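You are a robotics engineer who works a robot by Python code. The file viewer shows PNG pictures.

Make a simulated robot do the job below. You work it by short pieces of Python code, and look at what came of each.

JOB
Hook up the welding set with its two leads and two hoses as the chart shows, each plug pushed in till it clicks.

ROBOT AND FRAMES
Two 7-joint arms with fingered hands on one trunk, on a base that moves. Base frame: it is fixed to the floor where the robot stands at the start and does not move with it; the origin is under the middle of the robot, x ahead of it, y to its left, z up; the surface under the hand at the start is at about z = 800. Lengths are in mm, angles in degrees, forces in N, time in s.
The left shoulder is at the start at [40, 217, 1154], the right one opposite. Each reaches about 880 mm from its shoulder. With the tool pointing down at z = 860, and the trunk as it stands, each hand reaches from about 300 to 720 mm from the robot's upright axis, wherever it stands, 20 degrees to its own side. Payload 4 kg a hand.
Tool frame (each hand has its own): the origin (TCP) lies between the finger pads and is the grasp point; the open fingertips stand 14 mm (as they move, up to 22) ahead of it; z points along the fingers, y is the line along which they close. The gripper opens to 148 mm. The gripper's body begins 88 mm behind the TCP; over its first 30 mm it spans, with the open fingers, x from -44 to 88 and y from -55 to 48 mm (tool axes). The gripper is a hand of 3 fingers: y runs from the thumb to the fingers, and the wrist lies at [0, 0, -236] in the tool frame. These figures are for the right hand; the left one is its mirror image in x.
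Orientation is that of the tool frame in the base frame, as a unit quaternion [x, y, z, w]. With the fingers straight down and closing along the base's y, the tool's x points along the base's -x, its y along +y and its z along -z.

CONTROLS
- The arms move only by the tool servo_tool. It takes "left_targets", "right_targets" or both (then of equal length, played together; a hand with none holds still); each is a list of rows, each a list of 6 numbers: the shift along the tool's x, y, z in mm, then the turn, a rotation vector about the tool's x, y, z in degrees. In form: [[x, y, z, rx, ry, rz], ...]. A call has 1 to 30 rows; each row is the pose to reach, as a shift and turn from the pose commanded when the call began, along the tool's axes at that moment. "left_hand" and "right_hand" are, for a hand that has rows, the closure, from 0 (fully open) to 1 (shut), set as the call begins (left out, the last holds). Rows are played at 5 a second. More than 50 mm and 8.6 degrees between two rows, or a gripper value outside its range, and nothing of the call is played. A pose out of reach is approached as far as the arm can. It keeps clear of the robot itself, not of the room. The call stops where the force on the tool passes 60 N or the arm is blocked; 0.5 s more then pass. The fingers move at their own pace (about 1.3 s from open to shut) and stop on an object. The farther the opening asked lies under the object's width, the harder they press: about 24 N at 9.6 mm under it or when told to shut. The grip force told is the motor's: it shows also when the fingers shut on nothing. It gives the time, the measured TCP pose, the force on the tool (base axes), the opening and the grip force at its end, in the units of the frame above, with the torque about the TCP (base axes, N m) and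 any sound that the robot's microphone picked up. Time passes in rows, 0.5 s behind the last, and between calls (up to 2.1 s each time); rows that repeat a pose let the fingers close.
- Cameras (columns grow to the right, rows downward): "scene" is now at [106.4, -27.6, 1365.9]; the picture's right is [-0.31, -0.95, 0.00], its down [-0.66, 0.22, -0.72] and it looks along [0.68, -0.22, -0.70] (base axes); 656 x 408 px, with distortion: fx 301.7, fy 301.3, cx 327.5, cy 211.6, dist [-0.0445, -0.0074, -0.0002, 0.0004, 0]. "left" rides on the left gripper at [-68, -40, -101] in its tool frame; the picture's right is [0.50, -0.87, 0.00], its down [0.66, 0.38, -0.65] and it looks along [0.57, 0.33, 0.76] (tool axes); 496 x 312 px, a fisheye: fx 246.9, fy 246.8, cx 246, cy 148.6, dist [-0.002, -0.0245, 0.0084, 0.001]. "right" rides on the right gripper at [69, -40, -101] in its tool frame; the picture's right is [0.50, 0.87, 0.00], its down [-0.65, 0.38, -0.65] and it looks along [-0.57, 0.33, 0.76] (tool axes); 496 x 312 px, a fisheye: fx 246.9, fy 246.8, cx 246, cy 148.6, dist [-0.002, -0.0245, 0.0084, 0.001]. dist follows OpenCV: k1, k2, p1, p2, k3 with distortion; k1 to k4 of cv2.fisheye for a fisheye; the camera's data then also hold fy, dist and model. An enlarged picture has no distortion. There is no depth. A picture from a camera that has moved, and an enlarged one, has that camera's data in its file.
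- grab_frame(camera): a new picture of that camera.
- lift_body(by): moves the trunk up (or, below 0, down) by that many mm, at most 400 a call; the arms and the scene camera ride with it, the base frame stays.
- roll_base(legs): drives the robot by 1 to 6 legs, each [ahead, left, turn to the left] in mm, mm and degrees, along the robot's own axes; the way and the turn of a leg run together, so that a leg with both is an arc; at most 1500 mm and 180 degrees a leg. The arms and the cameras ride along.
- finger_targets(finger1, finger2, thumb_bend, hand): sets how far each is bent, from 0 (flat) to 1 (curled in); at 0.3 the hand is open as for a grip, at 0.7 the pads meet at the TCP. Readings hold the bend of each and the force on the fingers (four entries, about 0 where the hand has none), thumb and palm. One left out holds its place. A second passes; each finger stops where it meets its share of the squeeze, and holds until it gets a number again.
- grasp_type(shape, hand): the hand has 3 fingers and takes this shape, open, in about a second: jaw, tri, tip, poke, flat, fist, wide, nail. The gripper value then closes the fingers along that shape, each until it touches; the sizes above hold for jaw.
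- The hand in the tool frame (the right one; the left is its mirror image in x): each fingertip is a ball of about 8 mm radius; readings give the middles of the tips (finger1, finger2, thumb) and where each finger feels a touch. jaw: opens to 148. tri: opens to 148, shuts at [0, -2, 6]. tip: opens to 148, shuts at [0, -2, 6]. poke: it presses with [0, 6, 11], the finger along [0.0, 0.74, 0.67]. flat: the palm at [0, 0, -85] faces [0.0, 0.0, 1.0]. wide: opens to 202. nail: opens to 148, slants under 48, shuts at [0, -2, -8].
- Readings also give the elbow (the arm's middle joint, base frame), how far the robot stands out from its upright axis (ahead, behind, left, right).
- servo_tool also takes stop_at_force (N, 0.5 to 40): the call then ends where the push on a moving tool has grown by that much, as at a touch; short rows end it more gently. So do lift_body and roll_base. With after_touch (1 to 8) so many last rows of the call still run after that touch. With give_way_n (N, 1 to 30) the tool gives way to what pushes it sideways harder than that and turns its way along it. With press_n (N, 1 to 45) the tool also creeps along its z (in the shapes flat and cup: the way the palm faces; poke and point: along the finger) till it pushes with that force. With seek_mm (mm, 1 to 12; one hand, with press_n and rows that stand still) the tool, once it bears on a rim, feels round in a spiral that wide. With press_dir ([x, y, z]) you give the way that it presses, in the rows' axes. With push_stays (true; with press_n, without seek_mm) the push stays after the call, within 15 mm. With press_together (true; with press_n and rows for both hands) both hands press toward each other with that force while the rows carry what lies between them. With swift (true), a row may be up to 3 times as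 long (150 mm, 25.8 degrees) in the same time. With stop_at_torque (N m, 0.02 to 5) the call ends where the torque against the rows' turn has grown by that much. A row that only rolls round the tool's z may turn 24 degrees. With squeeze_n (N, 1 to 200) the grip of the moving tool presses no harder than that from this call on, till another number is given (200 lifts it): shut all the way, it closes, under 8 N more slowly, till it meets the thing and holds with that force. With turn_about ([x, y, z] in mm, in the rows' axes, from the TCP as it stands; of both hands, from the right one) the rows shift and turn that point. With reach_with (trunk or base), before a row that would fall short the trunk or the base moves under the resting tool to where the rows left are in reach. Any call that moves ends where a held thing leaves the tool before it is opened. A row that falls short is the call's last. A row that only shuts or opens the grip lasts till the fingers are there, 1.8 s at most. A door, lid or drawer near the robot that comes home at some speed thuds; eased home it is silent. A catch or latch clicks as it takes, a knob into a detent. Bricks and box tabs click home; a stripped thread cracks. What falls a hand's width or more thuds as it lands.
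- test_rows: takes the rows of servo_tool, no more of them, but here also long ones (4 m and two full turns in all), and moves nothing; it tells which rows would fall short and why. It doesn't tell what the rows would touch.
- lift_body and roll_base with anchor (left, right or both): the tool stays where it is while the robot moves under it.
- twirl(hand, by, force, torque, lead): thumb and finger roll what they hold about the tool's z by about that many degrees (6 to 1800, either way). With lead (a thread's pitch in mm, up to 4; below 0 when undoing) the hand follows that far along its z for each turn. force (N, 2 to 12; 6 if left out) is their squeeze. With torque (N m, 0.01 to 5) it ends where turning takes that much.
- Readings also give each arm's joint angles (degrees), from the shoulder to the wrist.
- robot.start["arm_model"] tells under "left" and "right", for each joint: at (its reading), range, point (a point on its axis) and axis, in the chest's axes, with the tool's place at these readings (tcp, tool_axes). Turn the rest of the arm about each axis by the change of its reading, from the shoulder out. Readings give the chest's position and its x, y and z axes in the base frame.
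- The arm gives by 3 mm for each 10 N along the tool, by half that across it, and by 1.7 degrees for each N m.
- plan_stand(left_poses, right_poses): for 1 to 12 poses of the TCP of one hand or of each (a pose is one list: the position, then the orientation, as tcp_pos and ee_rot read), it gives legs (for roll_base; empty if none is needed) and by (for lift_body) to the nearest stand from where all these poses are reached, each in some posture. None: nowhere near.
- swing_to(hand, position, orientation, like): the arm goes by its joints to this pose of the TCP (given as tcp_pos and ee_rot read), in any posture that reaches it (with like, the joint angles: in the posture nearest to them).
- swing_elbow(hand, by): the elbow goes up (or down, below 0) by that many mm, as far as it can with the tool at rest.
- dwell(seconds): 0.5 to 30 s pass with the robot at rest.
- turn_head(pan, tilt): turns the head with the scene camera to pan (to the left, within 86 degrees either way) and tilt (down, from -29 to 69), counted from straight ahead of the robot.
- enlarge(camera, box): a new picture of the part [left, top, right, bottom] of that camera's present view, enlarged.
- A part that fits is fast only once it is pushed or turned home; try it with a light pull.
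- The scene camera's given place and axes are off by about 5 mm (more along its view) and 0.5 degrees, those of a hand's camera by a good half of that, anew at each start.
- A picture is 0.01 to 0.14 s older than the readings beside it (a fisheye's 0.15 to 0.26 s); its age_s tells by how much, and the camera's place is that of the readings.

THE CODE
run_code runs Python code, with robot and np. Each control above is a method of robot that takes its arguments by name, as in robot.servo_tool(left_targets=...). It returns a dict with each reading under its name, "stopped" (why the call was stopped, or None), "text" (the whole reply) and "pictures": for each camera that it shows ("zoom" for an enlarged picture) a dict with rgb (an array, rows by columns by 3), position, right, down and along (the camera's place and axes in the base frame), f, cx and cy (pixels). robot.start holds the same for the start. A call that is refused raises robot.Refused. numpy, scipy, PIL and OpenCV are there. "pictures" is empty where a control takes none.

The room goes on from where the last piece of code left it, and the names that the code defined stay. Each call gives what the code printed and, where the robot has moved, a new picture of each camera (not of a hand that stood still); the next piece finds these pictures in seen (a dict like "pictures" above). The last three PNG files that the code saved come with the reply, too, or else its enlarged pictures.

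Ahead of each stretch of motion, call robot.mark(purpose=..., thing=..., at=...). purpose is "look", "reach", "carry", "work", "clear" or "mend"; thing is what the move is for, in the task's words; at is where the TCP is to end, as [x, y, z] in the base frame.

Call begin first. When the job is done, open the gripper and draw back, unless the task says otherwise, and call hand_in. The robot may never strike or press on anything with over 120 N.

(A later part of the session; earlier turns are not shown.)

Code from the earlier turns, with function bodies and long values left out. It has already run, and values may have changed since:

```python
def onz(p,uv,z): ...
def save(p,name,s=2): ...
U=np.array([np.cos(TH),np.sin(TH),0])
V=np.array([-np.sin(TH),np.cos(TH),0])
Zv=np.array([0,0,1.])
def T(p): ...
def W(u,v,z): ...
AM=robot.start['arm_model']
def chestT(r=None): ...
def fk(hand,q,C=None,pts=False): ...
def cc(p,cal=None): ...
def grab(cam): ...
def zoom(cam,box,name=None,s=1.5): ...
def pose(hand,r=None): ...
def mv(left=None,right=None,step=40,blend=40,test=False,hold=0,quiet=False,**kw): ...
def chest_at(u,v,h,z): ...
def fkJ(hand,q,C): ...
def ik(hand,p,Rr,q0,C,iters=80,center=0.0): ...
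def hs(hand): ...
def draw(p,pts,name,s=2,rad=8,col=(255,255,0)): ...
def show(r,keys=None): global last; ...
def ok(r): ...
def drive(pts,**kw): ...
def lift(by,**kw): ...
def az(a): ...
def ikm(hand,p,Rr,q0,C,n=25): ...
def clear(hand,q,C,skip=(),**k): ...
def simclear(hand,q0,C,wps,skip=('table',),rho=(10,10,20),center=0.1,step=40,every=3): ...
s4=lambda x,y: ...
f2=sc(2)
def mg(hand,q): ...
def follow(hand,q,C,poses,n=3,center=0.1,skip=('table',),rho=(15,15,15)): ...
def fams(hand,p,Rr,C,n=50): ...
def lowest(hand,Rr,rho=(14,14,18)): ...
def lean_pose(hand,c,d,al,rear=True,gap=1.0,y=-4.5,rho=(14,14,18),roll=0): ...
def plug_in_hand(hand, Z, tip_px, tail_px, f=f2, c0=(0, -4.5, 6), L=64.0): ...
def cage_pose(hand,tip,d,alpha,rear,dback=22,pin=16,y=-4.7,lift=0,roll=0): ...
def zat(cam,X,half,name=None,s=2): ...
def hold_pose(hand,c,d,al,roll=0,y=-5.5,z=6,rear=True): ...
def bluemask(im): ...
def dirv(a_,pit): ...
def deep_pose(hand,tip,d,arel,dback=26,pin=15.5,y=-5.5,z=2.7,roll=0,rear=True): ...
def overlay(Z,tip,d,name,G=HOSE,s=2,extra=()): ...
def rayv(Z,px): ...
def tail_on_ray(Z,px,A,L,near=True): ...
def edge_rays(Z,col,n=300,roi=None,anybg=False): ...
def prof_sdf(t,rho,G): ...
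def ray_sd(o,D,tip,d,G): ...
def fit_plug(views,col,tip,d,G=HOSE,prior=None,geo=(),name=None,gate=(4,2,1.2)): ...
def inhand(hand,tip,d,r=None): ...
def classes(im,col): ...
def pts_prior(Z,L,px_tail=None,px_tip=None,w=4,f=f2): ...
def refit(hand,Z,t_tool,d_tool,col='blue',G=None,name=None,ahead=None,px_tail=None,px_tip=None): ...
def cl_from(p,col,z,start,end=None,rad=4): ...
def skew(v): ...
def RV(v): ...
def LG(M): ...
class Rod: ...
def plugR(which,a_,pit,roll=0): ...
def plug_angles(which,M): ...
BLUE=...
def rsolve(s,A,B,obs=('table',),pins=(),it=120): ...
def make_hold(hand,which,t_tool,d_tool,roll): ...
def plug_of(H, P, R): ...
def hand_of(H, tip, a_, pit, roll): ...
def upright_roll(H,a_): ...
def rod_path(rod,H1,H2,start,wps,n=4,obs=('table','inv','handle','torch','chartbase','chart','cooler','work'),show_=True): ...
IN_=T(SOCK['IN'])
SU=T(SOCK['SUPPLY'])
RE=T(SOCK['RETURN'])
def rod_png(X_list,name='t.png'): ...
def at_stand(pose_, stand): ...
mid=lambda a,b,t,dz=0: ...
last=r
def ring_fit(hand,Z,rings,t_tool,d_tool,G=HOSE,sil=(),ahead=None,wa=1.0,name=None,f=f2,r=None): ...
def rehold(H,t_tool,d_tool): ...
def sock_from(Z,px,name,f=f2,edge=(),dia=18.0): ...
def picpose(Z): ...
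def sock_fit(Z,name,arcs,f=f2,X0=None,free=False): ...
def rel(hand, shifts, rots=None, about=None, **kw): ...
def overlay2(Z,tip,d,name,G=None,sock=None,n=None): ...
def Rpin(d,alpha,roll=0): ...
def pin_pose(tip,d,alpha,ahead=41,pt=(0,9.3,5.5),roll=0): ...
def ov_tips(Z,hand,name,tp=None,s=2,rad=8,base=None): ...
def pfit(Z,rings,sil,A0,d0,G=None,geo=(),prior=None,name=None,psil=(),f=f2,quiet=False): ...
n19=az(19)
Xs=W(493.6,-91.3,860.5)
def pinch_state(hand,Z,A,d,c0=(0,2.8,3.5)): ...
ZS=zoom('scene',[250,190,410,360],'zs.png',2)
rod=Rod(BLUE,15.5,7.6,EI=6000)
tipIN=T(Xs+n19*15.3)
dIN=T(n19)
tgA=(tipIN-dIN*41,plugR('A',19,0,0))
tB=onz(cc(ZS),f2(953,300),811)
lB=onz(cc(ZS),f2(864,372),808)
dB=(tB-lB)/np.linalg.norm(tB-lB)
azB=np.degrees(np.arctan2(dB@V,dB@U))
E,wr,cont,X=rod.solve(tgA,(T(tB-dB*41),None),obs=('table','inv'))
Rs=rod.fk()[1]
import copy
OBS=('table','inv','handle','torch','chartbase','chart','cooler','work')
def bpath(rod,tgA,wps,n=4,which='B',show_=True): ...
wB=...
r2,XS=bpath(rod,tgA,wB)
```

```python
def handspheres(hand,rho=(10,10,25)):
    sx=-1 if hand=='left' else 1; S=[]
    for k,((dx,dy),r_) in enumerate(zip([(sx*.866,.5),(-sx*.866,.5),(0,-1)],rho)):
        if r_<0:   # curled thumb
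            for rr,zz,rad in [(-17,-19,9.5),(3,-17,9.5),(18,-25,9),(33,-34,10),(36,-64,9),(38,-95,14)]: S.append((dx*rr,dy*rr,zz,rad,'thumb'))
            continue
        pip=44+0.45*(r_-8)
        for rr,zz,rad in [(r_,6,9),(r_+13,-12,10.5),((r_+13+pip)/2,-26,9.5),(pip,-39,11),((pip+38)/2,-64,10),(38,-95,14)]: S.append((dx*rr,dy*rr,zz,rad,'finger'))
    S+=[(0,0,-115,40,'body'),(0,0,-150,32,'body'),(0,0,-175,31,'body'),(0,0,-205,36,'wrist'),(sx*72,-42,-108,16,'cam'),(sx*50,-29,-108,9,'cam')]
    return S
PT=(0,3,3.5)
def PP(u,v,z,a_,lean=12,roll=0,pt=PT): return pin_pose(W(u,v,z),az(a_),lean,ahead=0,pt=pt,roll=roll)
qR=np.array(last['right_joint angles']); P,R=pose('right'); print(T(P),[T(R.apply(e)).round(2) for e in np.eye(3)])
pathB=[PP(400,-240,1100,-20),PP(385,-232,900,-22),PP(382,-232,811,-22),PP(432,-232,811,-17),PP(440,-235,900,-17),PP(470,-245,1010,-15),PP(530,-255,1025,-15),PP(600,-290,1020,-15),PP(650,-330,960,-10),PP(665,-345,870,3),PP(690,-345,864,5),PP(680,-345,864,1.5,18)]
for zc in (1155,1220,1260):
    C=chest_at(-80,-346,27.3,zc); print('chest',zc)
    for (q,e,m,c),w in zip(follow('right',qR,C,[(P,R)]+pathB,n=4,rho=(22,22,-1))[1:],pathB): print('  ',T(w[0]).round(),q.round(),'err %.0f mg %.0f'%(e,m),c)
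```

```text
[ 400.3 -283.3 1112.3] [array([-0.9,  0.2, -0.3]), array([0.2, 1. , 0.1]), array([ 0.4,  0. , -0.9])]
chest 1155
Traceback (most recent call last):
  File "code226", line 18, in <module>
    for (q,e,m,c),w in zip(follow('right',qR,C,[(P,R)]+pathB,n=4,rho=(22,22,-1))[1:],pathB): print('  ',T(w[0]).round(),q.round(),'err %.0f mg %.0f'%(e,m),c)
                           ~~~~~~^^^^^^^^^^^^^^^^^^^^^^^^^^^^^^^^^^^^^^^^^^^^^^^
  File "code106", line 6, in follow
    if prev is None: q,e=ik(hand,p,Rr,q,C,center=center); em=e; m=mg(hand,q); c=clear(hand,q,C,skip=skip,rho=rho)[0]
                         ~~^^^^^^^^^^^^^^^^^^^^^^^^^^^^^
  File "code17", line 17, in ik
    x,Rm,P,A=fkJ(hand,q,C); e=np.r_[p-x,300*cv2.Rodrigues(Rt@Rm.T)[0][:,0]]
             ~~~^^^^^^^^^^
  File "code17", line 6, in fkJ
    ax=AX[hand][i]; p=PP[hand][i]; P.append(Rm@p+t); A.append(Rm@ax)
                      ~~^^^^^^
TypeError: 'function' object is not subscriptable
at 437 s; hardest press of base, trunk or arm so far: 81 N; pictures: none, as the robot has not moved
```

```python
PP={h:np.array(AM[h]['point'],float) for h in ('left','right')}
def PN(u,v,z,a_,lean=12,roll=0,pt=PT): return pin_pose(W(u,v,z),az(a_),lean,ahead=0,pt=pt,roll=roll)
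print(T(fk('right',qR,chestT())[:3,3]),T(fkJ('right',qR,chestT())[0]))
for zc in (1155,1220,1260):
    C=chest_at(-80,-346,27.3,zc); print('chest',zc)
    for (q,e,m,c),w in zip(follow('right',qR,C,[(P,R)]+pathB,n=4,rho=(22,22,-1))[1:],pathB): print('  ',T(w[0]).round(),q.round(),'err %.0f mg %.0f'%(e,m),c)
```

```text
[ 394.4 -284.7 1114.8] [ 394.4 -284.7 1114.8]
chest 1155
   [ 397. -239. 1103.] [  97.   22.  -67.  104. -163.  163.  171.] err 326 mg 1 (55, 'inv', 'finger')
   [ 382. -231.  903.] [  59.   27.  -50.  123. -163.  163.  171.] err 421 mg 1 (-80, 'inv', 'elbow')
   [ 379. -231.  814.] [  42.   27.  -41.  125. -163.  160.  171.] err 443 mg 1 (-102, 'inv', 'fore')
   [ 428. -231.  814.] [  44.   26.  -41.  116. -163.  151.  171.] err 431 mg 1 (-102, 'inv', 'fore')
   [ 436. -234.  903.] [  60.   28.  -47.  113. -163.  163.  171.] err 386 mg 1 (-90, 'inv', 'fore')
   [ 466. -244. 1013.] [  79.   28.  -55.  103. -163.  163.  171.] err 341 mg 1 (-51, 'inv', 'elbow')
   [ 526. -254. 1028.] [  82.   29.  -55.   90. -163.  162.  171.] err 272 mg 1 (-3, 'inv', 'elbow')
   [ 596. -289. 1023.] [  83.   30.  -56.   76. -163.  149.  171.] err 229 mg 1 (-2, 'inv', 'finger')
   [ 646. -329.  963.] [  77.   32.  -52.   67. -163.  133.  171.] err 181 mg 1 (-10, 'inv', 'elbow')
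   [ 661. -345.  873.] [  67.   32.  -49.   62. -163.  117.  171.] err 128 mg 1 (-40, 'inv', 'elbow')
   [ 686. -345.  867.] [  70.   28.  -50.   50. -163.  110.  171.] err 69 mg 1 (-49, 'inv', 'elbow')
   [ 676. -345.  866.] [  63.   32.  -46.   67. -163.  112.  171.] err 113 mg 1 (-49, 'inv', 'elbow')
chest 1220
   [ 397. -239. 1103.] [  85.   25.  -61.  112. -163.  163.  171.] err 358 mg 1 (47, 'inv', 'finger')
   [ 382. -231.  903.] [  47.   27.  -43.  124. -163.  163.  171.] err 434 mg 1 (-57, 'inv', 'elbow')
   [ 379. -231.  814.] [  29.   25.  -36.  126. -163.  147.  171.] err 464 mg 1 (-89, 'inv', 'fore')
   [ 428. -231.  814.] [  33.   24.  -36.  116. -163.  140.  171.] err 452 mg 1 (-95, 'inv', 'fore')
   [ 436. -234.  903.] [  49.   27.  -42.  115. -163.  154.  171.] err 406 mg 1 (-78, 'inv', 'fore')
   [ 466. -244. 1013.] [  68.   29.  -50.  107. -163.  163.  171.] err 365 mg 1 (-43, 'inv', 'elbow')
   [ 526. -254. 1028.] [  72.   29.  -50.   95. -163.  156.  171.] err 301 mg 1 (4, 'inv', 'finger')
   [ 596. -289. 1023.] [  73.   30.  -50.   81. -163.  144.  171.] err 259 mg 1 (3, 'inv', 'finger')
   [ 646. -329.  963.] [  68.   31.  -47.   69. -163.  127.  171.] err 209 mg 1 (-5, 'inv', 'thumb')
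   [ 661. -345.  873.] [  60.   29.  -45.   59. -163.  108.  171.] err 147 mg 1 (-28, 'inv', 'elbow')
   [ 686. -345.  867.] [  65.   25.  -47.   45. -163.  101.  171.] err 78 mg 1 (-29, 'inv', 'elbow')
   [ 676. -345.  866.] [  57.   29.  -42.   63. -163.  103.  171.] err 122 mg 1 (-38, 'inv', 'elbow')
chest 1260
   [ 397. -239. 1103.] [  77.   26.  -57.  116. -163.  163.  171.] err 372 mg 1 (43, 'inv', 'finger')
   [ 382. -231.  903.] [  39.   27.  -40.  125. -163.  157.  171.] err 447 mg 1 (-45, 'inv', 'elbow')
   [ 379. -231.  814.] [  20.   22.  -32.  126. -163.  138.  171.] err 474 mg 1 (-81, 'inv', 'fore')
   [ 428. -231.  814.] [  26.   22.  -33.  115. -163.  132.  171.] err 461 mg 1 (-87, 'inv', 'fore')
   [ 436. -234.  903.] [  41.   26.  -40.  115. -163.  148.  171.] err 415 mg 1 (-72, 'inv', 'fore')
   [ 466. -244. 1013.] [  61.   29.  -47.  109. -163.  160.  171.] err 379 mg 1 (-39, 'inv', 'elbow')
   [ 526. -254. 1028.] [  65.   29.  -47.   97. -163.  152.  171.] err 318 mg 1 (7, 'inv', 'finger')
   [ 596. -289. 1023.] [  67.   30.  -46.   82. -163.  140.  171.] err 275 mg 1 (4, 'inv', 'finger')
   [ 646. -329.  963.] [  63.   30.  -44.   68. -163.  122.  171.] err 223 mg 1 (-7, 'inv', 'thumb')
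   [ 661. -345.  873.] [  57.   27.  -43.   55. -163.  102.  171.] err 154 mg 1 (-16, 'inv', 'elbow')
   [ 686. -345.  867.] [  62.   23.  -45.   38. -163.   94.  171.] err 79 mg 1 (-14, 'inv', 'elbow')
   [ 676. -345.  866.] [  54.   27.  -40.   59. -163.   97.  171.] err 122 mg 1 (-28, 'inv', 'elbow')
at 437 s; hardest press of base, trunk or arm so far: 81 N; pictures: none, as the robot has not moved
```

```python
for zc in (1155,1260):
    C=chest_at(-80,-346,27.3,zc); print('chest',zc)
    for q0,m in fams('right',*pathB[2],C,n=40):
        print(' fam',q0.round(),m)
        for (q,e,m,c),w in zip(follow('right',q0,C,pathB[2:],n=4,rho=(22,22,-1)),pathB[2:]): print('    ',T(w[0]).round(),q.round(),'err %.0f mg %.0f'%(e,m),c)
```

```text
chest 1155
 fam [  90.   22. -112.  109. -133.   93.  -68.] 31
     [ 379. -231.  814.] [  90.   22. -112.  109. -133.   93.  -68.] err 0 mg 31 (-31, 'handle', 'fore')
     [ 428. -231.  814.] [  91.   24. -113.  102. -130.   89.  -81.] err 0 mg 31 (-34, 'handle', 'fore')
     [ 436. -234.  903.] [ 101.   26. -110.  104. -123.   95.  -87.] err 0 mg 35 (-14, 'handle', 'fore')
     [ 466. -244. 1013.] [ 113.   28. -108.   98. -114.  102. -103.] err 0 mg 38 (-4, 'inv', 'finger')
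     [ 526. -254. 1028.] [ 113.   28. -111.   85. -112.  101. -116.] err 0 mg 36 (-5, 'inv', 'finger')
     [ 596. -289. 1023.] [ 111.   30. -113.   72. -111.  100. -130.] err 0 mg 34 (12, 'inv', 'finger')
     [ 646. -329.  963.] [ 104.   33. -113.   64. -111.   92. -140.] err 0 mg 32 (27, 'inv', 'thumb')
     [ 661. -345.  873.] [  94.   35. -112.   62. -109.   79. -151.] err 0 mg 21 (29, 'cooler', 'finger')
     [ 686. -345.  867.] [  92.   31. -112.   50. -105.   78. -161.] err 0 mg 11 (2, 'cooler', 'finger')
     [ 676. -345.  866.] [  95.   35. -115.   65. -112.   72. -142.] err 0 mg 16 (7, 'cooler', 'finger')
 fam [  54.   21.  -63.  109.  159.  159. -130.] 5
     [ 379. -231.  814.] [  54.   21.  -63.  109.  159.  160. -131.] err 0 mg 4 (-118, 'inv', 'fore')
     [ 428. -231.  814.] [  52.   21.  -55.  101.  158.  155. -143.] err 0 mg 5 (-122, 'inv', 'fore')
     [ 436. -234.  903.] [  66.   23.  -60.  104.  163.  163. -146.] err 20 mg 1 (-112, 'inv', 'elbow')
     [ 466. -244. 1013.] [  84.   26.  -63.   98.  163.  163. -156.] err 113 mg 1 (-65, 'inv', 'elbow')
     [ 526. -254. 1028.] [  84.   26.  -59.   85.  163.  163. -167.] err 103 mg 1 (9, 'handle', 'elbow')
     [ 596. -289. 1023.] [  81.   26.  -52.   72.  163.  159. -171.] err 52 mg 1 (6, 'inv', 'elbow')
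     [ 646. -329.  963.] [  73.   27.  -42.   65.  163.  143. -171.] err 71 mg 1 (-37, 'inv', 'elbow')
     [ 661. -345.  873.] [  61.   27.  -33.   65.  163.  126. -171.] err 119 mg 1 (-60, 'inv', 'fore')
     [ 686. -345.  867.] [  64.   25.  -31.   55.  163.  119. -171.] err 134 mg 1 (-70, 'inv', 'elbow')
     [ 676. -345.  866.] [  59.   26.  -31.   66.  163.  120. -171.] err 123 mg 1 (-70, 'inv', 'fore')
chest 1260
 fam [  79.   19. -117.   99. -140.   84.  -64.] 24
     [ 379. -231.  814.] [  80.   19. -118.   99. -139.   83.  -64.] err 0 mg 25 (-8, 'handle', 'fore')
     [ 428. -231.  814.] [  81.   21. -118.   92. -134.   78.  -76.] err 0 mg 26 (-7, 'handle', 'fore')
     [ 436. -234.  903.] [  91.   24. -116.   99. -129.   84.  -80.] err 0 mg 29 (3, 'inv', 'finger')
     [ 466. -244. 1013.] [ 103.   28. -114.  100. -119.   90.  -93.] err 0 mg 31 (-4, 'inv', 'finger')
     [ 526. -254. 1028.] [ 104.   29. -115.   88. -115.   89. -106.] err 0 mg 32 (-5, 'inv', 'finger')
     [ 596. -289. 1023.] [ 102.   30. -116.   75. -112.   87. -120.] err 0 mg 31 (12, 'inv', 'finger')
     [ 646. -329.  963.] [  94.   32. -115.   63. -110.   79. -133.] err 0 mg 31 (27, 'inv', 'thumb')
     [ 661. -345.  873.] [  83.   31. -113.   53. -107.   67. -149.] err 0 mg 23 (29, 'cooler', 'finger')
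     [ 686. -345.  867.] [  81.   26. -112.   38. -101.   68. -162.] err 0 mg 10 (2, 'cooler', 'finger')
     [ 676. -345.  866.] [  83.   31. -116.   55. -110.   61. -139.] err 0 mg 16 (7, 'cooler', 'finger')
 fam [  34.   14.  -49.   99.  144.  147. -140.] 17
     [ 379. -231.  814.] [  33.   14.  -49.   99.  144.  147. -140.] err 0 mg 17 (-115, 'inv', 'elbow')
     [ 428. -231.  814.] [  34.   12.  -42.   92.  146.  139. -149.] err 0 mg 18 (-121, 'inv', 'elbow')
     [ 436. -234.  903.] [  48.   19.  -50.   99.  151.  156. -150.] err 0 mg 8 (-113, 'inv', 'elbow')
     [ 466. -244. 1013.] [  65.   25.  -56.  100.  163.  163. -153.] err 5 mg 1 (-58, 'inv', 'elbow')
     [ 526. -254. 1028.] [  67.   24.  -51.   88.  163.  158. -161.] err 4 mg 1 (-5, 'inv', 'finger')
     [ 596. -289. 1023.] [  66.   24.  -43.   75.  163.  148. -170.] err 3 mg 1 (13, 'inv', 'finger')
     [ 646. -329.  963.] [  60.   23.  -33.   63.  163.  130. -171.] err 35 mg 1 (-5, 'inv', 'elbow')
     [ 661. -345.  873.] [  52.   21.  -24.   55.  163.  110. -171.] err 92 mg 1 (-46, 'inv', 'elbow')
     [ 686. -345.  867.] [  57.   18.  -20.   42.  163.  101. -171.] err 106 mg 1 (-42, 'inv', 'elbow')
     [ 676. -345.  866.] [  50.   20.  -22.   56.  163.  103. -171.] err 95 mg 1 (-58, 'inv', 'elbow')
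 fam [  18.  -12.  -14.   99.   42. -150.  119.] 11
     [ 379. -231.  814.] [  18.  -12.  -14.   99.   43. -150.  119.] err 0 mg 11 (-45, 'inv', 'fore')
     [ 428. -231.  814.] [  25.   -5.  -16.   92.   48. -144.  115.] err 0 mg 12 (-85, 'inv', 'fore')
     [ 436. -234.  903.] [  30.  -22.    3.   99.   39. -163.  105.] err 0 mg 1 (-73, 'inv', 'fore')
     [ 466. -244. 1013.] [  50.  -22.   25.  103.   13. -163.   78.] err 143 mg 1 (-66, 'inv', 'elbow')
     [ 526. -254. 1028.] [  57.  -22.   29.   89.   14. -157.   77.] err 121 mg 1 (-44, 'inv', 'elbow')
     [ 596. -289. 1023.] [  62.  -16.   31.   75.   13. -146.   71.] err 33 mg 1 (-9, 'inv', 'elbow')
     [ 646. -329.  963.] [  58.   -4.   24.   63.   21. -133.   63.] err 0 mg 10 (-46, 'handle', 'elbow')
     [ 661. -345.  873.] [  52.    5.   14.   53.   28. -114.   47.] err 0 mg 22 (-74, 'handle', 'elbow')
     [ 686. -345.  867.] [  58.    8.    9.   38.   27. -102.   42.] err 0 mg 29 (-57, 'handle', 'elbow')
     [ 676. -345.  866.] [  49.    6.   10.   55.   25. -106.   47.] err 0 mg 29 (-72, 'inv', 'elbow')
 fam [  51.   22.  -77.   99.   87. -122.  162.] 10
     [ 379. -231.  814.] [  51.   22.  -77.   99.   87. -122.  162.] err 0 mg 10 (-71, 'inv', 'elbow')
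     [ 428. -231.  814.] [  51.   23.  -72.   92.   83. -117.  145.] err 0 mg 14 (-69, 'inv', 'elbow')
     [ 436. -234.  903.] [  62.   26.  -73.   99.  100. -127.  156.] err 0 mg 16 (-54, 'inv', 'elbow')
     [ 466. -244. 1013.] [  78.   30.  -76.  100.  117. -130.  155.] err 0 mg 15 (-13, 'handle', 'fore')
     [ 526. -254. 1028.] [  79.   30.  -73.   88.  114. -129.  142.] err 0 mg 20 (-5, 'inv', 'finger')
     [ 596. -289. 1023.] [  76.   31.  -65.   75.  107. -127.  124.] err 0 mg 34 (12, 'inv', 'finger')
     [ 646. -329.  963.] [  69.   31.  -59.   63.   92. -114.   99.] err 0 mg 40 (27, 'inv', 'thumb')
     [ 661. -345.  873.] [ 62.  30. -57.  53.  81. -96.  71.] err 0 mg 51 (8, 'inv', 'elbow')
     [ 686. -345.  867.] [ 65.  25. -57.  38.  79. -90.  58.] err 0 mg 36 (2, 'cooler', 'finger')
     [ 676. -345.  866.] [ 61.  30. -58.  55.  74. -90.  73.] err 0 mg 41 (2, 'inv', 'elbow')
at 437 s; hardest press of base, trunk or arm so far: 81 N; pictures: none, as the robot has not moved
```

```python
qL=np.array(last['left_joint angles']); print(qL)
pathL=[PN(372,-225,880,-25),PN(372,-225,811,-25),PN(432,-222,811,-15),PN(440,-225,900,-15),PN(470,-232,1015,-15),PN(530,-250,1035,-15),PN(600,-290,1025,-15),PN(650,-330,960,-10),PN(665,-345,870,3),PN(688,-345,864,5),PN(680,-345,864,1.5,18)]
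res=[]
for v_ in (-380,-440,-500,-560):
  for h_ in (0,-15,-30,-45):
    for zc in (1155,1240):
        C=chest_at(-82,v_,h_,zc); q0,m0=ikm('left',*pathL[1],qL+np.array([0,0,0,0,0,0,0]),C)
        if m0<0: continue
        o=follow('left',q0,C,pathL[1:],n=2,rho=(20,20,-1))
        e=max(x[1] for x in o); m=min(x[2] for x in o); cs=[x[3] for x in o if x[3][2] not in ('finger','thumb')]
        res.append((round(e),round(m),min(cs) if cs else None,v_,h_,zc,q0.round().tolist(),o[-2][0].round().tolist()))
for r_ in sorted(res,key=lambda r:(r[0]>1,-r[1]))[:16]: print(r_)
```

```text
[  96.2    7.1 -112.8   88.4   93.8  -74.4  103.5]
(0, 27, (-4, 'inv', 'elbow'), -560, -15, 1240, [26.0, 82.0, -60.0, 116.0, 77.0, -62.0, 47.0], [68.0, 26.0, -51.0, 29.0, 78.0, -89.0, 45.0])
(0, 24, (-1, 'inv', 'cam'), -500, -15, 1240, [27.0, 74.0, -58.0, 120.0, 75.0, -75.0, 60.0], [70.0, 20.0, -53.0, 27.0, 77.0, -89.0, 49.0])
(0, 20, (-46, 'inv', 'elbow'), -560, -15, 1155, [35.0, 89.0, -58.0, 124.0, 90.0, -72.0, 49.0], [72.0, 29.0, -47.0, 41.0, 83.0, -106.0, 56.0])
(0, 18, (-13, 'inv', 'fore'), -500, -30, 1240, [19.0, 94.0, -71.0, 126.0, 55.0, -48.0, 74.0], [49.0, 42.0, -29.0, 59.0, 77.0, -106.0, 66.0])
(0, 16, (-29, 'inv', 'elbow'), -500, -15, 1155, [37.0, 80.0, -56.0, 128.0, 90.0, -85.0, 64.0], [73.0, 24.0, -50.0, 40.0, 83.0, -105.0, 61.0])
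(0, 14, (-1, 'inv', 'cam'), -440, -30, 1240, [22.0, 86.0, -67.0, 130.0, 60.0, -64.0, 82.0], [56.0, 40.0, -43.0, 57.0, 80.0, -102.0, 72.0])
(1, 13, (-1, 'inv', 'cam'), -380, -15, 1155, [60.0, 61.0, -78.0, 131.0, 90.0, -99.0, 90.0], [82.0, 6.0, -70.0, 15.0, 91.0, -92.0, 56.0])
(0, 13, (-6, 'inv', 'elbow'), -440, -15, 1155, [49.0, 71.0, -67.0, 131.0, 90.0, -94.0, 77.0], [77.0, 18.0, -60.0, 33.0, 87.0, -100.0, 63.0])
(0, 12, (-1, 'inv', 'cam'), -380, -30, 1240, [25.0, 76.0, -62.0, 132.0, 66.0, -81.0, 90.0], [60.0, 34.0, -48.0, 51.0, 79.0, -101.0, 75.0])
(1, 12, (-1, 'inv', 'cam'), -440, -15, 1240, [34.0, 66.0, -62.0, 123.0, 75.0, -86.0, 71.0], [73.0, 10.0, -57.0, 14.0, 77.0, -83.0, 47.0])
(0, 9, (-31, 'inv', 'fore'), -500, -30, 1155, [38.0, 104.0, -76.0, 135.0, 74.0, -56.0, 65.0], [54.0, 44.0, -24.0, 65.0, 85.0, -125.0, 76.0])
(0, 7, (-1, 'inv', 'cam'), -380, -45, 1240, [17.0, 93.0, -76.0, 137.0, 42.0, -60.0, 108.0], [37.0, 49.0, -18.0, 71.0, 79.0, -114.0, 83.0])
(0, 5, (-14, 'inv', 'fore'), -440, -30, 1155, [35.0, 94.0, -66.0, 139.0, 76.0, -71.0, 80.0], [60.0, 41.0, -37.0, 63.0, 87.0, -120.0, 81.0])
(0, 4, (-1, 'inv', 'cam'), -500, -45, 1155, [33.0, 121.0, -97.0, 137.0, 44.0, -30.0, 79.0], [-45.0, 120.0, -3.0, 79.0, 132.0, -46.0, 55.0])
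(0, 3, (-1, 'inv', 'cam'), -380, -30, 1155, [37.0, 82.0, -62.0, 141.0, 82.0, -90.0, 93.0], [66.0, 36.0, -47.0, 58.0, 88.0, -116.0, 84.0])
(0, 1, (-1, 'inv', 'cam'), -440, -45, 1155, [30.0, 114.0, -87.0, 143.0, 48.0, -45.0, 91.0], [-52.0, 123.0, 8.0, 78.0, 128.0, -50.0, 65.0])
at 437 s; hardest press of base, trunk or arm so far: 81 N; pictures: none, as the robot has not moved
```

```python
pathR=[PN(372,-225,1000,-22),PN(372,-225,880,-22),PN(372,-225,811,-22),PN(432,-222,811,-15),PN(440,-222,900,-15),PN(470,-228,1020,-15),PN(530,-243,1040,-15),PN(600,-285,1030,-15),PN(650,-330,960,-10),PN(665,-345,870,3),PN(688,-345,864,5,14),PN(680,-345,864,1.5,18)]
for zc in (1260,1300,1330):
    C=chest_at(-80,-346,27.3,zc); print('chest',zc)
    q0,_=ikm('right',*pathR[0],[100,25,-115,100,-120,90,-80],C)
    for (q,e,m,c),w in zip(follow('right',q0,C,pathR,n=4,rho=(20,20,-1)),pathR): 
        M,Pts=fk('right',q,C,True); print('    ',T(w[0]).round(),q.round(),'err %.0f mg %.0f'%(e,m),clear('right',q,C,skip=('table',),rho=(20,20,-1))[:2],'elb',T(Pts[3]).round())
```

```text
chest 1260
     [ 369. -224. 1003.] [ 100.   22. -108.  113. -125.   99.  -70.] err 0 mg 31 [(14, 'inv', 'finger'), (102, 'handle', 'finger')] elb [ 413. -458. 1313.]
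     [ 369. -224.  883.] [  86.   20. -114.  107. -136.   91.  -65.] err 0 mg 28 [(14, 'inv', 'finger'), (43, 'handle', 'fore')] elb [ 413. -444. 1229.]
     [ 369. -224.  814.] [  79.   17. -118.  100. -139.   84.  -63.] err 0 mg 25 [(-3, 'handle', 'fore'), (7, 'inv', 'fore')] elb [ 403. -434. 1184.]
     [ 428. -221.  814.] [  81.   19. -118.   90. -134.   77.  -78.] err 0 mg 26 [(-3, 'handle', 'fore'), (6, 'inv', 'fore')] elb [ 407. -445. 1191.]
     [ 436. -221.  903.] [  91.   22. -116.   98. -128.   84.  -82.] err 0 mg 29 [(17, 'inv', 'finger'), (43, 'chart', 'finger')] elb [ 417. -459. 1255.]
     [ 466. -227. 1023.] [ 104.   25. -113.   97. -117.   91.  -94.] err 0 mg 32 [(16, 'inv', 'finger'), (71, 'chart', 'finger')] elb [ 413. -482. 1334.]
     [ 526. -242. 1043.] [ 105.   27. -114.   86. -114.   91. -107.] err 0 mg 33 [(12, 'inv', 'finger'), (39, 'chart', 'finger')] elb [ 412. -492. 1340.]
     [ 596. -284. 1033.] [ 103.   30. -116.   74. -111.   88. -121.] err 0 mg 31 [(28, 'inv', 'thumb'), (51, 'chart', 'finger')] elb [ 416. -509. 1325.]
     [ 646. -329.  963.] [  94.   32. -115.   63. -110.   79. -133.] err 0 mg 31 [(37, 'cooler', 'finger'), (40, 'chart', 'cam')] elb [ 422. -522. 1274.]
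     [ 661. -345.  873.] [  83.   31. -113.   53. -107.   67. -149.] err 0 mg 23 [(29, 'cooler', 'finger'), (49, 'inv', 'fore')] elb [ 419. -517. 1212.]
     [ 684. -345.  867.] [  81.   28. -112.   45. -104.   65. -156.] err 0 mg 16 [(6, 'cooler', 'finger'), (47, 'handle', 'fore')] elb [ 416. -500. 1201.]
     [ 676. -345.  866.] [  83.   31. -115.   55. -111.   61. -139.] err 0 mg 21 [(20, 'cooler', 'finger'), (36, 'inv', 'fore')] elb [ 418. -519. 1211.]
chest 1300
     [ 369. -224. 1003.] [  95.   21. -110.  112. -129.   96.  -68.] err 0 mg 32 [(14, 'inv', 'finger'), (102, 'handle', 'finger')] elb [ 415. -453. 1325.]
     [ 369. -224.  883.] [  82.   19. -116.  103. -138.   87.  -64.] err 0 mg 26 [(14, 'inv', 'finger'), (51, 'handle', 'fore')] elb [ 408. -439. 1241.]
     [ 369. -224.  814.] [  75.   16. -120.   94. -141.   80.  -62.] err 0 mg 23 [(5, 'handle', 'fore'), (11, 'inv', 'fore')] elb [ 395. -428. 1197.]
     [ 428. -221.  814.] [  76.   18. -119.   85. -135.   73.  -77.] err 0 mg 25 [(6, 'handle', 'fore'), (9, 'inv', 'fore')] elb [ 399. -437. 1204.]
     [ 436. -221.  903.] [  86.   21. -117.   94. -130.   80.  -80.] err 0 mg 28 [(17, 'inv', 'finger'), (43, 'chart', 'finger')] elb [ 414. -453. 1267.]
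     [ 466. -227. 1023.] [ 100.   25. -114.   97. -120.   88.  -91.] err 0 mg 30 [(16, 'inv', 'finger'), (71, 'chart', 'finger')] elb [ 416. -477. 1349.]
     [ 526. -242. 1043.] [ 101.   27. -115.   86. -116.   87. -104.] err 0 mg 32 [(12, 'inv', 'finger'), (39, 'chart', 'finger')] elb [ 416. -489. 1357.]
     [ 596. -284. 1033.] [  99.   29. -116.   74. -113.   84. -118.] err 0 mg 31 [(28, 'inv', 'thumb'), (51, 'chart', 'finger')] elb [ 419. -506. 1341.]
     [ 646. -329.  963.] [  90.   31. -115.   60. -110.   75. -132.] err 0 mg 31 [(37, 'cooler', 'finger'), (40, 'chart', 'cam')] elb [ 422. -515. 1289.]
     [ 661. -345.  873.] [  78.   29. -112.   47. -105.   64. -151.] err 0 mg 21 [(29, 'cooler', 'finger'), (50, 'inv', 'fore')] elb [ 413. -503. 1223.]
     [ 684. -345.  867.] [  76.   25. -111.   36. -101.   62. -159.] err 0 mg 13 [(6, 'cooler', 'finger'), (43, 'handle', 'fore')] elb [ 408. -481. 1209.]
     [ 676. -345.  866.] [  78.   29. -115.   49. -109.   57. -140.] err 0 mg 18 [(20, 'cooler', 'finger'), (36, 'inv', 'fore')] elb [ 413. -504. 1222.]
chest 1330
     [ 369. -224. 1003.] [  92.   21. -112.  110. -132.   94.  -67.] err 0 mg 32 [(14, 'inv', 'finger'), (102, 'handle', 'finger')] elb [ 415. -449. 1334.]
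     [ 369. -224.  883.] [  79.   18. -118.  100. -140.   85.  -63.] err 0 mg 24 [(14, 'inv', 'finger'), (57, 'handle', 'fore')] elb [ 403. -435. 1251.]
     [ 369. -224.  814.] [  72.   15. -120.   90. -142.   77.  -62.] err 0 mg 22 [(11, 'handle', 'fore'), (13, 'inv', 'fore')] elb [ 387. -424. 1206.]
     [ 428. -221.  814.] [  73.   16. -120.   80. -135.   70.  -77.] err 0 mg 24 [(12, 'handle', 'fore'), (12, 'inv', 'fore')] elb [ 391. -431. 1213.]
     [ 436. -221.  903.] [  83.   20. -118.   91. -132.   78.  -79.] err 0 mg 28 [(17, 'inv', 'finger'), (43, 'chart', 'finger')] elb [ 411. -448. 1276.]
     [ 466. -227. 1023.] [  97.   24. -115.   96. -122.   85.  -89.] err 0 mg 30 [(16, 'inv', 'finger'), (71, 'chart', 'finger')] elb [ 418. -473. 1359.]
     [ 526. -242. 1043.] [  98.   26. -115.   86. -117.   85. -102.] err 0 mg 32 [(12, 'inv', 'finger'), (39, 'chart', 'finger')] elb [ 419. -485. 1368.]
     [ 596. -284. 1033.] [  96.   29. -116.   73. -114.   81. -116.] err 0 mg 31 [(28, 'inv', 'thumb'), (51, 'chart', 'finger')] elb [ 421. -503. 1353.]
     [ 646. -329.  963.] [  86.   30. -115.   58. -110.   72. -132.] err 0 mg 31 [(37, 'cooler', 'finger'), (40, 'chart', 'cam')] elb [ 420. -509. 1299.]
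     [ 661. -345.  873.] [  74.   26. -111.   40. -104.   62. -153.] err 0 mg 19 [(29, 'cooler', 'finger'), (49, 'handle', 'fore')] elb [ 406. -488. 1229.]
     [ 684. -345.  867.] [  71.   21. -108.   26.  -99.   60. -165.] err 0 mg 7 [(7, 'cooler', 'finger'), (35, 'handle', 'fore')] elb [ 396. -458. 1211.]
     [ 676. -345.  866.] [  74.   26. -114.   42. -107.   54. -143.] err 0 mg 13 [(20, 'cooler', 'finger'), (36, 'inv', 'fore')] elb [ 406. -490. 1227.]
at 437 s; hardest press of base, trunk or arm so far: 81 N; pictures: none, as the robot has not moved
```

```python
pathL=[PN(372,-225,900,-25),PN(372,-225,811,-25),PN(432,-218,811,-17),PN(440,-220,900,-18),PN(470,-225,1020,-18),PN(530,-243,1040,-15),PN(600,-285,1030,-15),PN(650,-330,960,-10),PN(665,-345,870,3),PN(688,-345,864,5,14),PN(680,-345,864,1.5,18)]
C0=chestT(); o=follow('left',qL,C0,[pose('left'),PN(415,-125,900,15,18),pathL[0]],rho=(20,20,-1)); print([(x[0].round(),x[2],x[3]) for x in o]); q1=o[-1][0]
for st in [(-82,-400,-24,1240),(-82,-430,-18,1240),(-82,-470,-18,1280),(-82,-400,-20,1200)]:
    q=q1.copy(); mm=99
    for t in np.linspace(0,1,12):
        C=chest_at(-80*(1-t)+st[0]*t,-346*(1-t)+st[1]*t,27.3*(1-t)+st[2]*t,1155*(1-t)+st[3]*t); q,e=ik('left',*pathL[0],q,C,center=.1); mm=min(mm,mg('left',q))
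    print(st,'after drive',q.round(),round(mm))
    for (q,e,m,c),w in zip(follow('left',q,C,pathL,n=4,rho=(20,20,-1)),pathL):
        M,Pts=fk('left',q,C,True); print('    ',T(w[0]).round(),q.round(),'err %.0f mg %.0f'%(e,m),clear('left',q,C,skip=('table',),rho=(20,20,-1))[:2],'elb',T(Pts[3]).round())
```

```text
[(array([  96.,    7., -113.,   87.,   94.,  -74.,  102.]), 29.716964233269078, (24, 'torch', 'finger')), (array([ 101.,    9., -111.,   94.,  103.,  -77.,   99.]), 30.569256596311767, (38, 'torch', 'finger')), (array([  98.,    5., -103.,   98.,  110.,  -80.,   65.]), 27.5796723430659, (15, 'inv', 'finger'))]
(-82, -400, -24, 1240) after drive [  93.   77. -120.  137.   80.  -78.   89.] 7
     [ 369. -223.  903.] [  92.   77. -120.  137.   80.  -79.   89.] err 0 mg 7 [(15, 'inv', 'finger'), (104, 'chart', 'finger')] elb [ 287.   56. 1230.]
     [ 369. -223.  814.] [  76.   71. -120.  129.   62.  -67.   92.] err 0 mg 8 [(15, 'inv', 'finger'), (106, 'torch', 'finger')] elb [ 306.   34. 1192.]
     [ 428. -217.  814.] [  78.   69. -117.  118.   70.  -64.   88.] err 0 mg 18 [(11, 'inv', 'cam'), (53, 'torch', 'finger')] elb [ 317.   23. 1196.]
     [ 437. -219.  903.] [  91.   74. -115.  124.   87.  -77.   85.] err 0 mg 20 [(11, 'inv', 'cam'), (41, 'chart', 'finger')] elb [ 302.   43. 1231.]
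     [ 467. -224. 1023.] [ 108.   73. -110.  121.  112.  -94.   82.] err 0 mg 20 [(18, 'inv', 'finger'), (70, 'chart', 'finger')] elb [ 300.   43. 1272.]
     [ 526. -242. 1043.] [ 108.   66. -108.  107.  116.  -94.   78.] err 0 mg 26 [(12, 'inv', 'finger'), (39, 'chart', 'finger')] elb [ 330.    6. 1287.]
     [ 596. -284. 1033.] [ 103.   54. -107.   88.  116.  -90.   69.] err 0 mg 39 [(28, 'inv', 'thumb'), (51, 'chart', 'finger')] elb [ 371.  -58. 1286.]
     [ 646. -329.  963.] [  93.   42. -106.   69.  112.  -82.   66.] err 0 mg 41 [(28, 'inv', 'cam'), (37, 'cooler', 'finger')] elb [ 400. -131. 1247.]
     [ 661. -345.  873.] [  83.   34. -107.   55.  108.  -73.   73.] err 0 mg 40 [(29, 'cooler', 'finger'), (46, 'inv', 'fore')] elb [ 406. -183. 1195.]
     [ 684. -345.  867.] [  81.   30. -106.   46.  108.  -71.   69.] err 0 mg 40 [(6, 'cooler', 'finger'), (49, 'inv', 'fore')] elb [ 406. -205. 1184.]
     [ 676. -345.  866.] [  83.   34. -109.   58.   99.  -66.   74.] err 0 mg 38 [(20, 'cooler', 'finger'), (32, 'inv', 'fore')] elb [ 405. -178. 1192.]
(-82, -430, -18, 1240) after drive [  93.   73. -119.  133.   83.  -76.   81.] 11
     [ 369. -223.  903.] [  92.   73. -118.  133.   83.  -76.   81.] err 0 mg 11 [(15, 'inv', 'finger'), (104, 'chart', 'finger')] elb [ 255.   49. 1232.]
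     [ 369. -223.  814.] [  78.   68. -119.  125.   65.  -65.   83.] err 0 mg 12 [(15, 'inv', 'finger'), (106, 'torch', 'finger')] elb [ 273.   29. 1192.]
     [ 428. -217.  814.] [  79.   65. -117.  114.   74.  -63.   80.] err 0 mg 22 [(11, 'inv', 'cam'), (53, 'torch', 'finger')] elb [ 289.   14. 1195.]
     [ 437. -219.  903.] [  92.   69. -115.  120.   89.  -74.   78.] err 0 mg 24 [(11, 'inv', 'cam'), (41, 'chart', 'finger')] elb [ 276.   31. 1234.]
     [ 467. -224. 1023.] [ 109.   68. -111.  116.  112.  -90.   75.] err 0 mg 24 [(18, 'inv', 'finger'), (70, 'chart', 'finger')] elb [ 275.   28. 1282.]
     [ 526. -242. 1043.] [ 108.   60. -110.  102.  116.  -90.   71.] err 0 mg 31 [(12, 'inv', 'finger'), (39, 'chart', 'finger')] elb [ 308.  -10. 1297.]
     [ 596. -284. 1033.] [ 103.   48. -108.   82.  118.  -87.   63.] err 0 mg 37 [(28, 'inv', 'thumb'), (51, 'chart', 'finger')] elb [ 351.  -77. 1291.]
     [ 646. -329.  963.] [  93.   35. -107.   63.  115.  -80.   59.] err 0 mg 39 [(28, 'inv', 'cam'), (37, 'cooler', 'finger')] elb [ 381. -153. 1248.]
     [ 661. -345.  873.] [  83.   26. -108.   47.  111.  -72.   65.] err 0 mg 39 [(29, 'cooler', 'finger'), (44, 'inv', 'fore')] elb [ 387. -209. 1192.]
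     [ 684. -345.  867.] [  81.   22. -107.   36.  112.  -71.   60.] err 0 mg 34 [(6, 'cooler', 'finger'), (44, 'inv', 'fore')] elb [ 385. -238. 1178.]
     [ 676. -345.  866.] [  83.   27. -110.   50.  104.  -65.   66.] err 0 mg 37 [(20, 'cooler', 'finger'), (30, 'inv', 'fore')] elb [ 386. -202. 1190.]
(-82, -470, -18, 1280) after drive [  85.   78. -118.  129.   75.  -68.   73.] 15
     [ 369. -223.  903.] [  85.   78. -118.  129.   76.  -68.   72.] err 0 mg 15 [(15, 'inv', 'finger'), (104, 'chart', 'finger')] elb [ 228.   28. 1258.]
     [ 369. -223.  814.] [  71.   71. -119.  118.   59.  -55.   76.] err 0 mg 18 [(15, 'inv', 'finger'), (106, 'torch', 'finger')] elb [ 255.    3. 1220.]
     [ 428. -217.  814.] [  74.   67. -117.  107.   69.  -54.   73.] err 0 mg 28 [(11, 'inv', 'cam'), (53, 'torch', 'finger')] elb [ 274.  -14. 1221.]
     [ 437. -219.  903.] [  86.   73. -115.  116.   83.  -67.   70.] err 0 mg 28 [(11, 'inv', 'cam'), (41, 'chart', 'finger')] elb [ 256.    7. 1259.]
     [ 467. -224. 1023.] [ 102.   74. -111.  115.  106.  -85.   68.] err 0 mg 28 [(18, 'inv', 'finger'), (70, 'chart', 'finger')] elb [ 253.   10. 1298.]
     [ 526. -242. 1043.] [ 103.   65. -110.  102.  111.  -86.   65.] err 0 mg 32 [(12, 'inv', 'finger'), (39, 'chart', 'finger')] elb [ 291.  -26. 1312.]
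     [ 596. -284. 1033.] [  98.   53. -108.   83.  114.  -83.   57.] err 0 mg 38 [(28, 'inv', 'thumb'), (51, 'chart', 'finger')] elb [ 340.  -92. 1308.]
     [ 646. -329.  963.] [  89.   39. -107.   63.  112.  -75.   54.] err 0 mg 39 [(28, 'inv', 'cam'), (37, 'cooler', 'finger')] elb [ 375. -169. 1266.]
     [ 661. -345.  873.] [  79.   29. -107.   45.  110.  -68.   59.] err 0 mg 40 [(29, 'cooler', 'finger'), (45, 'inv', 'fore')] elb [ 381. -231. 1207.]
     [ 684. -345.  867.] [  76.   24. -105.   32.  111.  -67.   53.] err 0 mg 30 [(6, 'cooler', 'finger'), (46, 'inv', 'fore')] elb [ 380. -264. 1192.]
     [ 676. -345.  866.] [  78.   30. -110.   48.  102.  -59.   60.] err 0 mg 35 [(20, 'cooler', 'finger'), (31, 'inv', 'fore')] elb [ 379. -225. 1205.]
(-82, -400, -20, 1200) after drive [ 101.   72. -119.  137.   90.  -82.   88.] 7
     [ 369. -223.  903.] [ 100.   72. -119.  137.   90.  -82.   88.] err 0 mg 7 [(15, 'inv', 'finger'), (104, 'chart', 'finger')] elb [ 278.   61. 1211.]
     [ 369. -223.  814.] [  84.   68. -119.  131.   72.  -72.   89.] err 0 mg 8 [(15, 'inv', 'finger'), (106, 'torch', 'finger')] elb [ 293.   45. 1169.]
     [ 428. -217.  814.] [  85.   66. -117.  119.   79.  -69.   86.] err 0 mg 16 [(11, 'inv', 'cam'), (53, 'torch', 'finger')] elb [ 304.   33. 1173.]
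     [ 437. -219.  903.] [  98.   69. -115.  124.   95.  -81.   84.] err 0 mg 20 [(11, 'inv', 'cam'), (41, 'chart', 'finger')] elb [ 293.   46. 1212.]
     [ 467. -224. 1023.] [ 115.   66. -111.  117.  119.  -95.   81.] err 0 mg 21 [(18, 'inv', 'finger'), (70, 'chart', 'finger')] elb [ 292.   40. 1263.]
     [ 526. -242. 1043.] [ 114.   59. -110.  103.  122.  -95.   76.] err 0 mg 30 [(12, 'inv', 'finger'), (39, 'chart', 'finger')] elb [ 321.    1. 1277.]
     [ 596. -284. 1033.] [ 107.   47. -108.   83.  122.  -92.   67.] err 0 mg 37 [(28, 'inv', 'thumb'), (51, 'chart', 'finger')] elb [ 360.  -66. 1273.]
     [ 646. -329.  963.] [  97.   36. -107.   64.  118.  -85.   64.] err 0 mg 39 [(28, 'inv', 'cam'), (37, 'cooler', 'finger')] elb [ 389. -139. 1231.]
     [ 661. -345.  873.] [  88.   28. -109.   52.  113.  -77.   71.] err 0 mg 38 [(29, 'cooler', 'finger'), (44, 'inv', 'fore')] elb [ 396. -187. 1178.]
     [ 684. -345.  867.] [  86.   24. -108.   43.  113.  -75.   67.] err 0 mg 38 [(6, 'cooler', 'finger'), (43, 'inv', 'fore')] elb [ 396. -211. 1166.]
     [ 676. -345.  866.] [  87.   29. -111.   55.  105.  -70.   72.] err 0 mg 36 [(20, 'cooler', 'finger'), (30, 'inv', 'fore')] elb [ 396. -181. 1176.]
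at 437 s; hardest press of base, trunk or arm so far: 81 N; pictures: none, as the robot has not moved
```

```python
r=rel('left',[-n19*2.5,-n19*5]); print(last.get('left_touch'))
Pw,Rw=PN(402,-150,905,5,14)
robot.mark(purpose='clear',thing='blue water hose',at=[float(x) for x in Pw])
r=robot.finger_targets(finger1=0.61,finger2=0.61,hand='left'); show(r); hs('left')
P,R=pose('left')
ok(mv(left=[(P+Zv*22-n19*10,R),(Pw,Rw)],step=25,blend=20,quiet=True))
ZL2=zoom('left',[100,0,400,300],'zl2.png',2)
robot.mark(purpose='look',thing='floor to the right, before driving',at=[float(x) for x in Pw])
r=robot.turn_head(pan=-72,tilt=25); show(r); save(grab('scene'),'zs.png',2)
```

```text
moved [-3.7  0.1 -0.6] | None | heard None | F [ 6.5 -0.5 -0.3]
   left w 13.9 F 1.4 bend [0.71, 0.71, 0.88] ff [1.8, 1.2, 0.0, 0.1, 0.1, 0.0] tips [[-8.8, 3.9, 1.6], [9.2, 3.3, 3.0], [-0.4, 17.2, -20.5]] force [ 6.5 -0.5 -0.3] tq [-0.04, 0.0, -0.03]
[[-5.7, 4.3, 2.5], [5.3, 3.4, 3.2], None]
t 439.1 stopped: None | base [ -80. -346.] 27.3 | L [ 439.8 -107.9  862.7] F [ 0.3 -0.5 -0.2] | R [ 399.8 -283.  1112.4] F [-1.3  0.2  0.6]
   left w 15.5 F 0.1 bend [0.61, 0.61, 0.89] ff [0.1, 0.0, 0.0, 0.0, 0.0, 0.0] tips [[-21.7, 13.1, 5.5], [21.2, 12.5, 6.1], [-0.7, 16.7, -15.8]] force [ 0.3 -0.5 -0.2] tq [-0.01, 0.0, 0.0]
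left at [ 399.6 -151.   907.8] err [ 1.4 -0.7  0.1] deg 0.2 elbow [ 164.6   47.  1218.9] q [101.9, 7.9, -109.0, 94.9, 109.2, -77.8, 88.2]
t 442.4 stopped: None | base [ -80. -346.] 27.3 | L [ 400.  -151.   907.7] F [-0.5  0.2 -0.4] | R [ 400.  -282.9 1112.3] F [0.3 0.1 1.4]
at 442 s; hardest press of base, trunk or arm so far: 81 N; pictures: scene, left, zl2.png, zs.png
```

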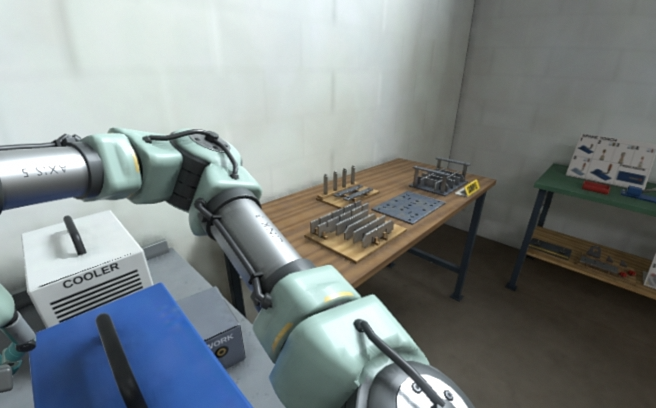

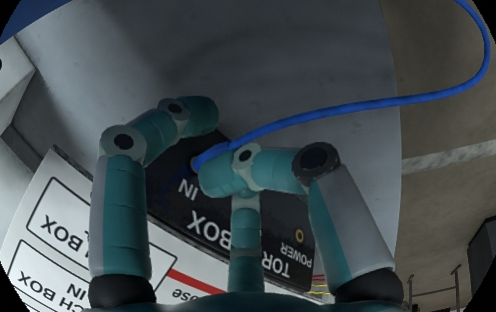

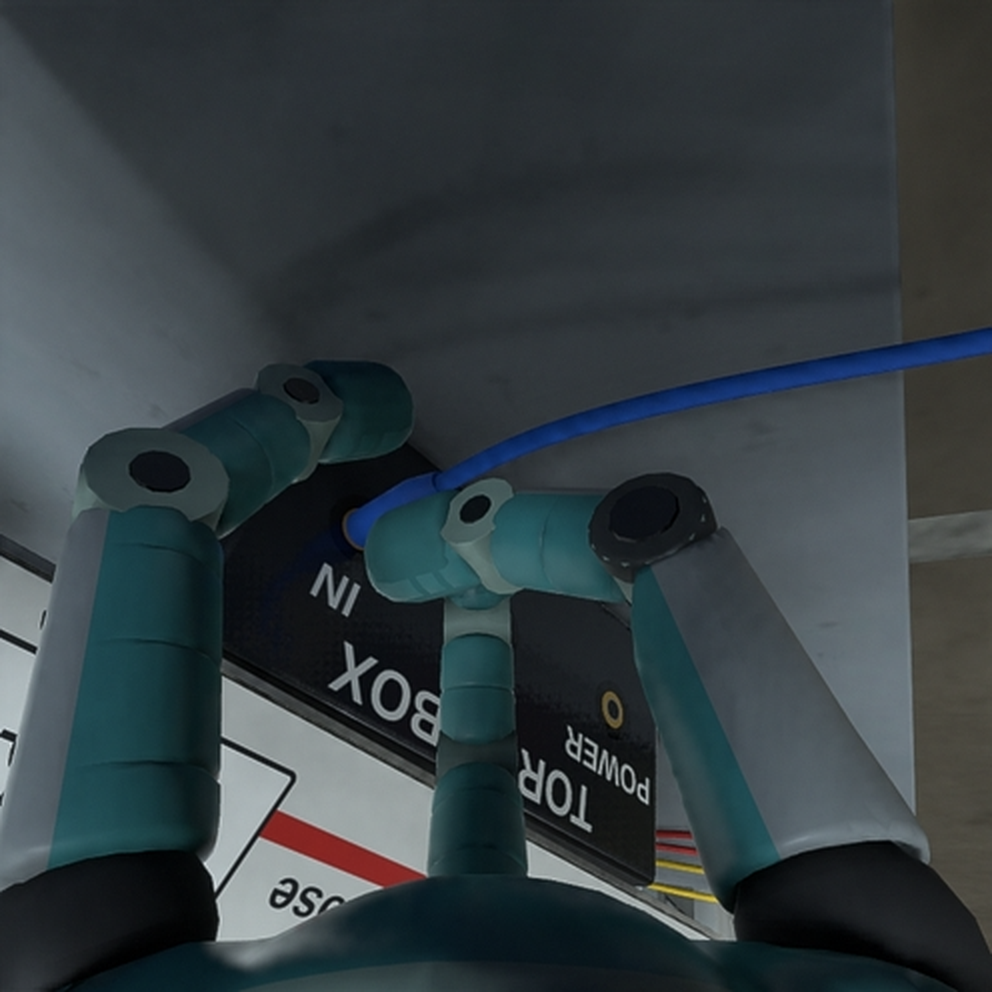

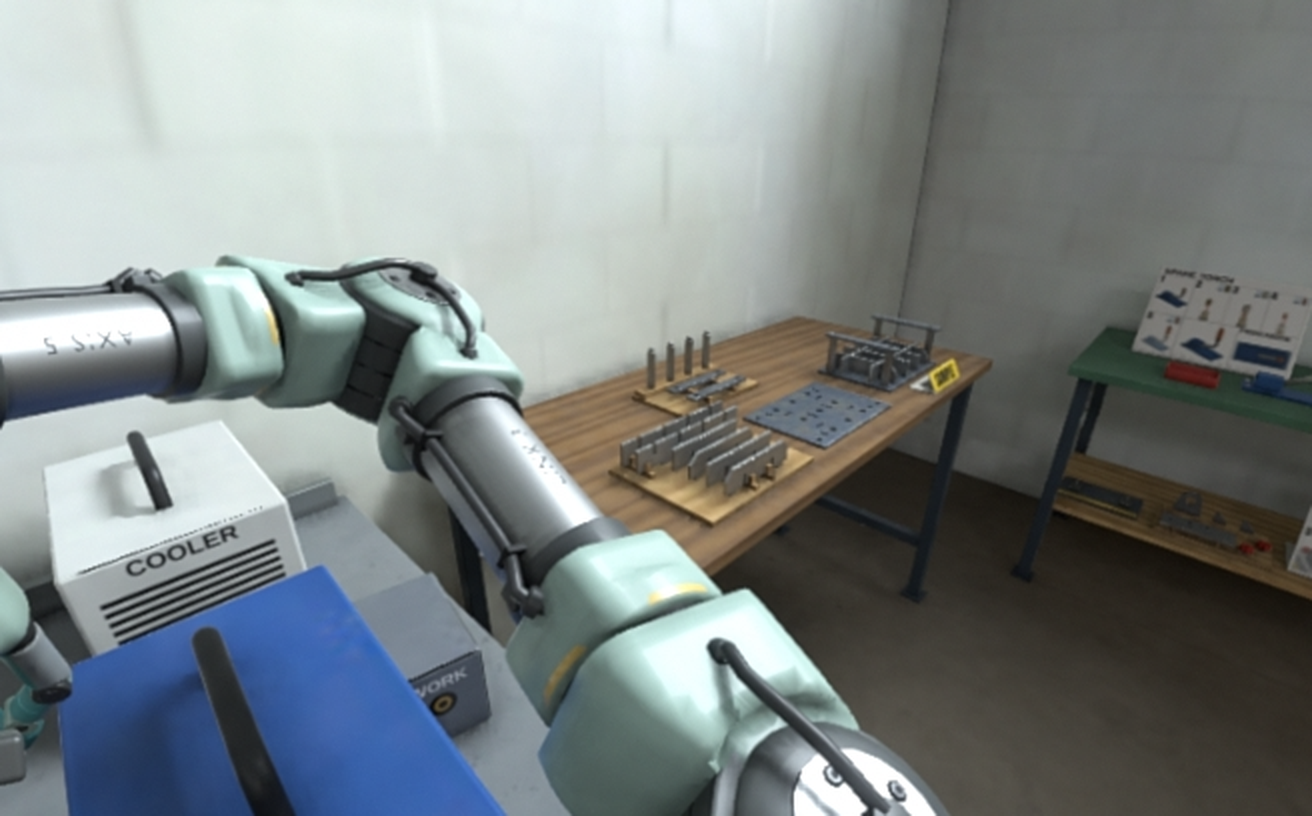

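```python
robot.mark(purpose='reach',thing='blue water hose, second plug',at=[float(x) for x in pathL[1][0]])
r=robot.turn_head(pan=35,tilt=50)
lift(85,anchor='left')
drive([(-88,-430,-20)],anchor='left')
print(last['left_joint angles'],T(last['left_elbow']),T(last['right_elbow']),last['chest position'])
ZS=grab('scene'); save(ZS,'zs.png',2)
```

```text
t 446.8 stopped: None | base [ -80. -346.] 27.3 | L [ 400.5 -150.   906.3] F [ 0.  -0.1 -0.3] | R [ 399.7 -283.2 1197.6] F [-0.1  0.5  0.4]
t 453.9 stopped: None | base [ -90. -432.] -19.5 | L [ 400.4 -144.7  906.4] F [ 0.2 -0.2 -0.7] | R [ 286.9 -734.4 1198.8] F [ 0.1  0.  -0.2]
[101.9, 83.7, -125.4, 128.2, 83.7, -79.1, 99.3] [ 206.6   75.7 1238.3] [  86.9 -917.7 1357.9] [-210.0, -384.1, 1239.3]
at 454 s; hardest press of base, trunk or arm so far: 81 N; pictures: scene, right, left, zs.png
```

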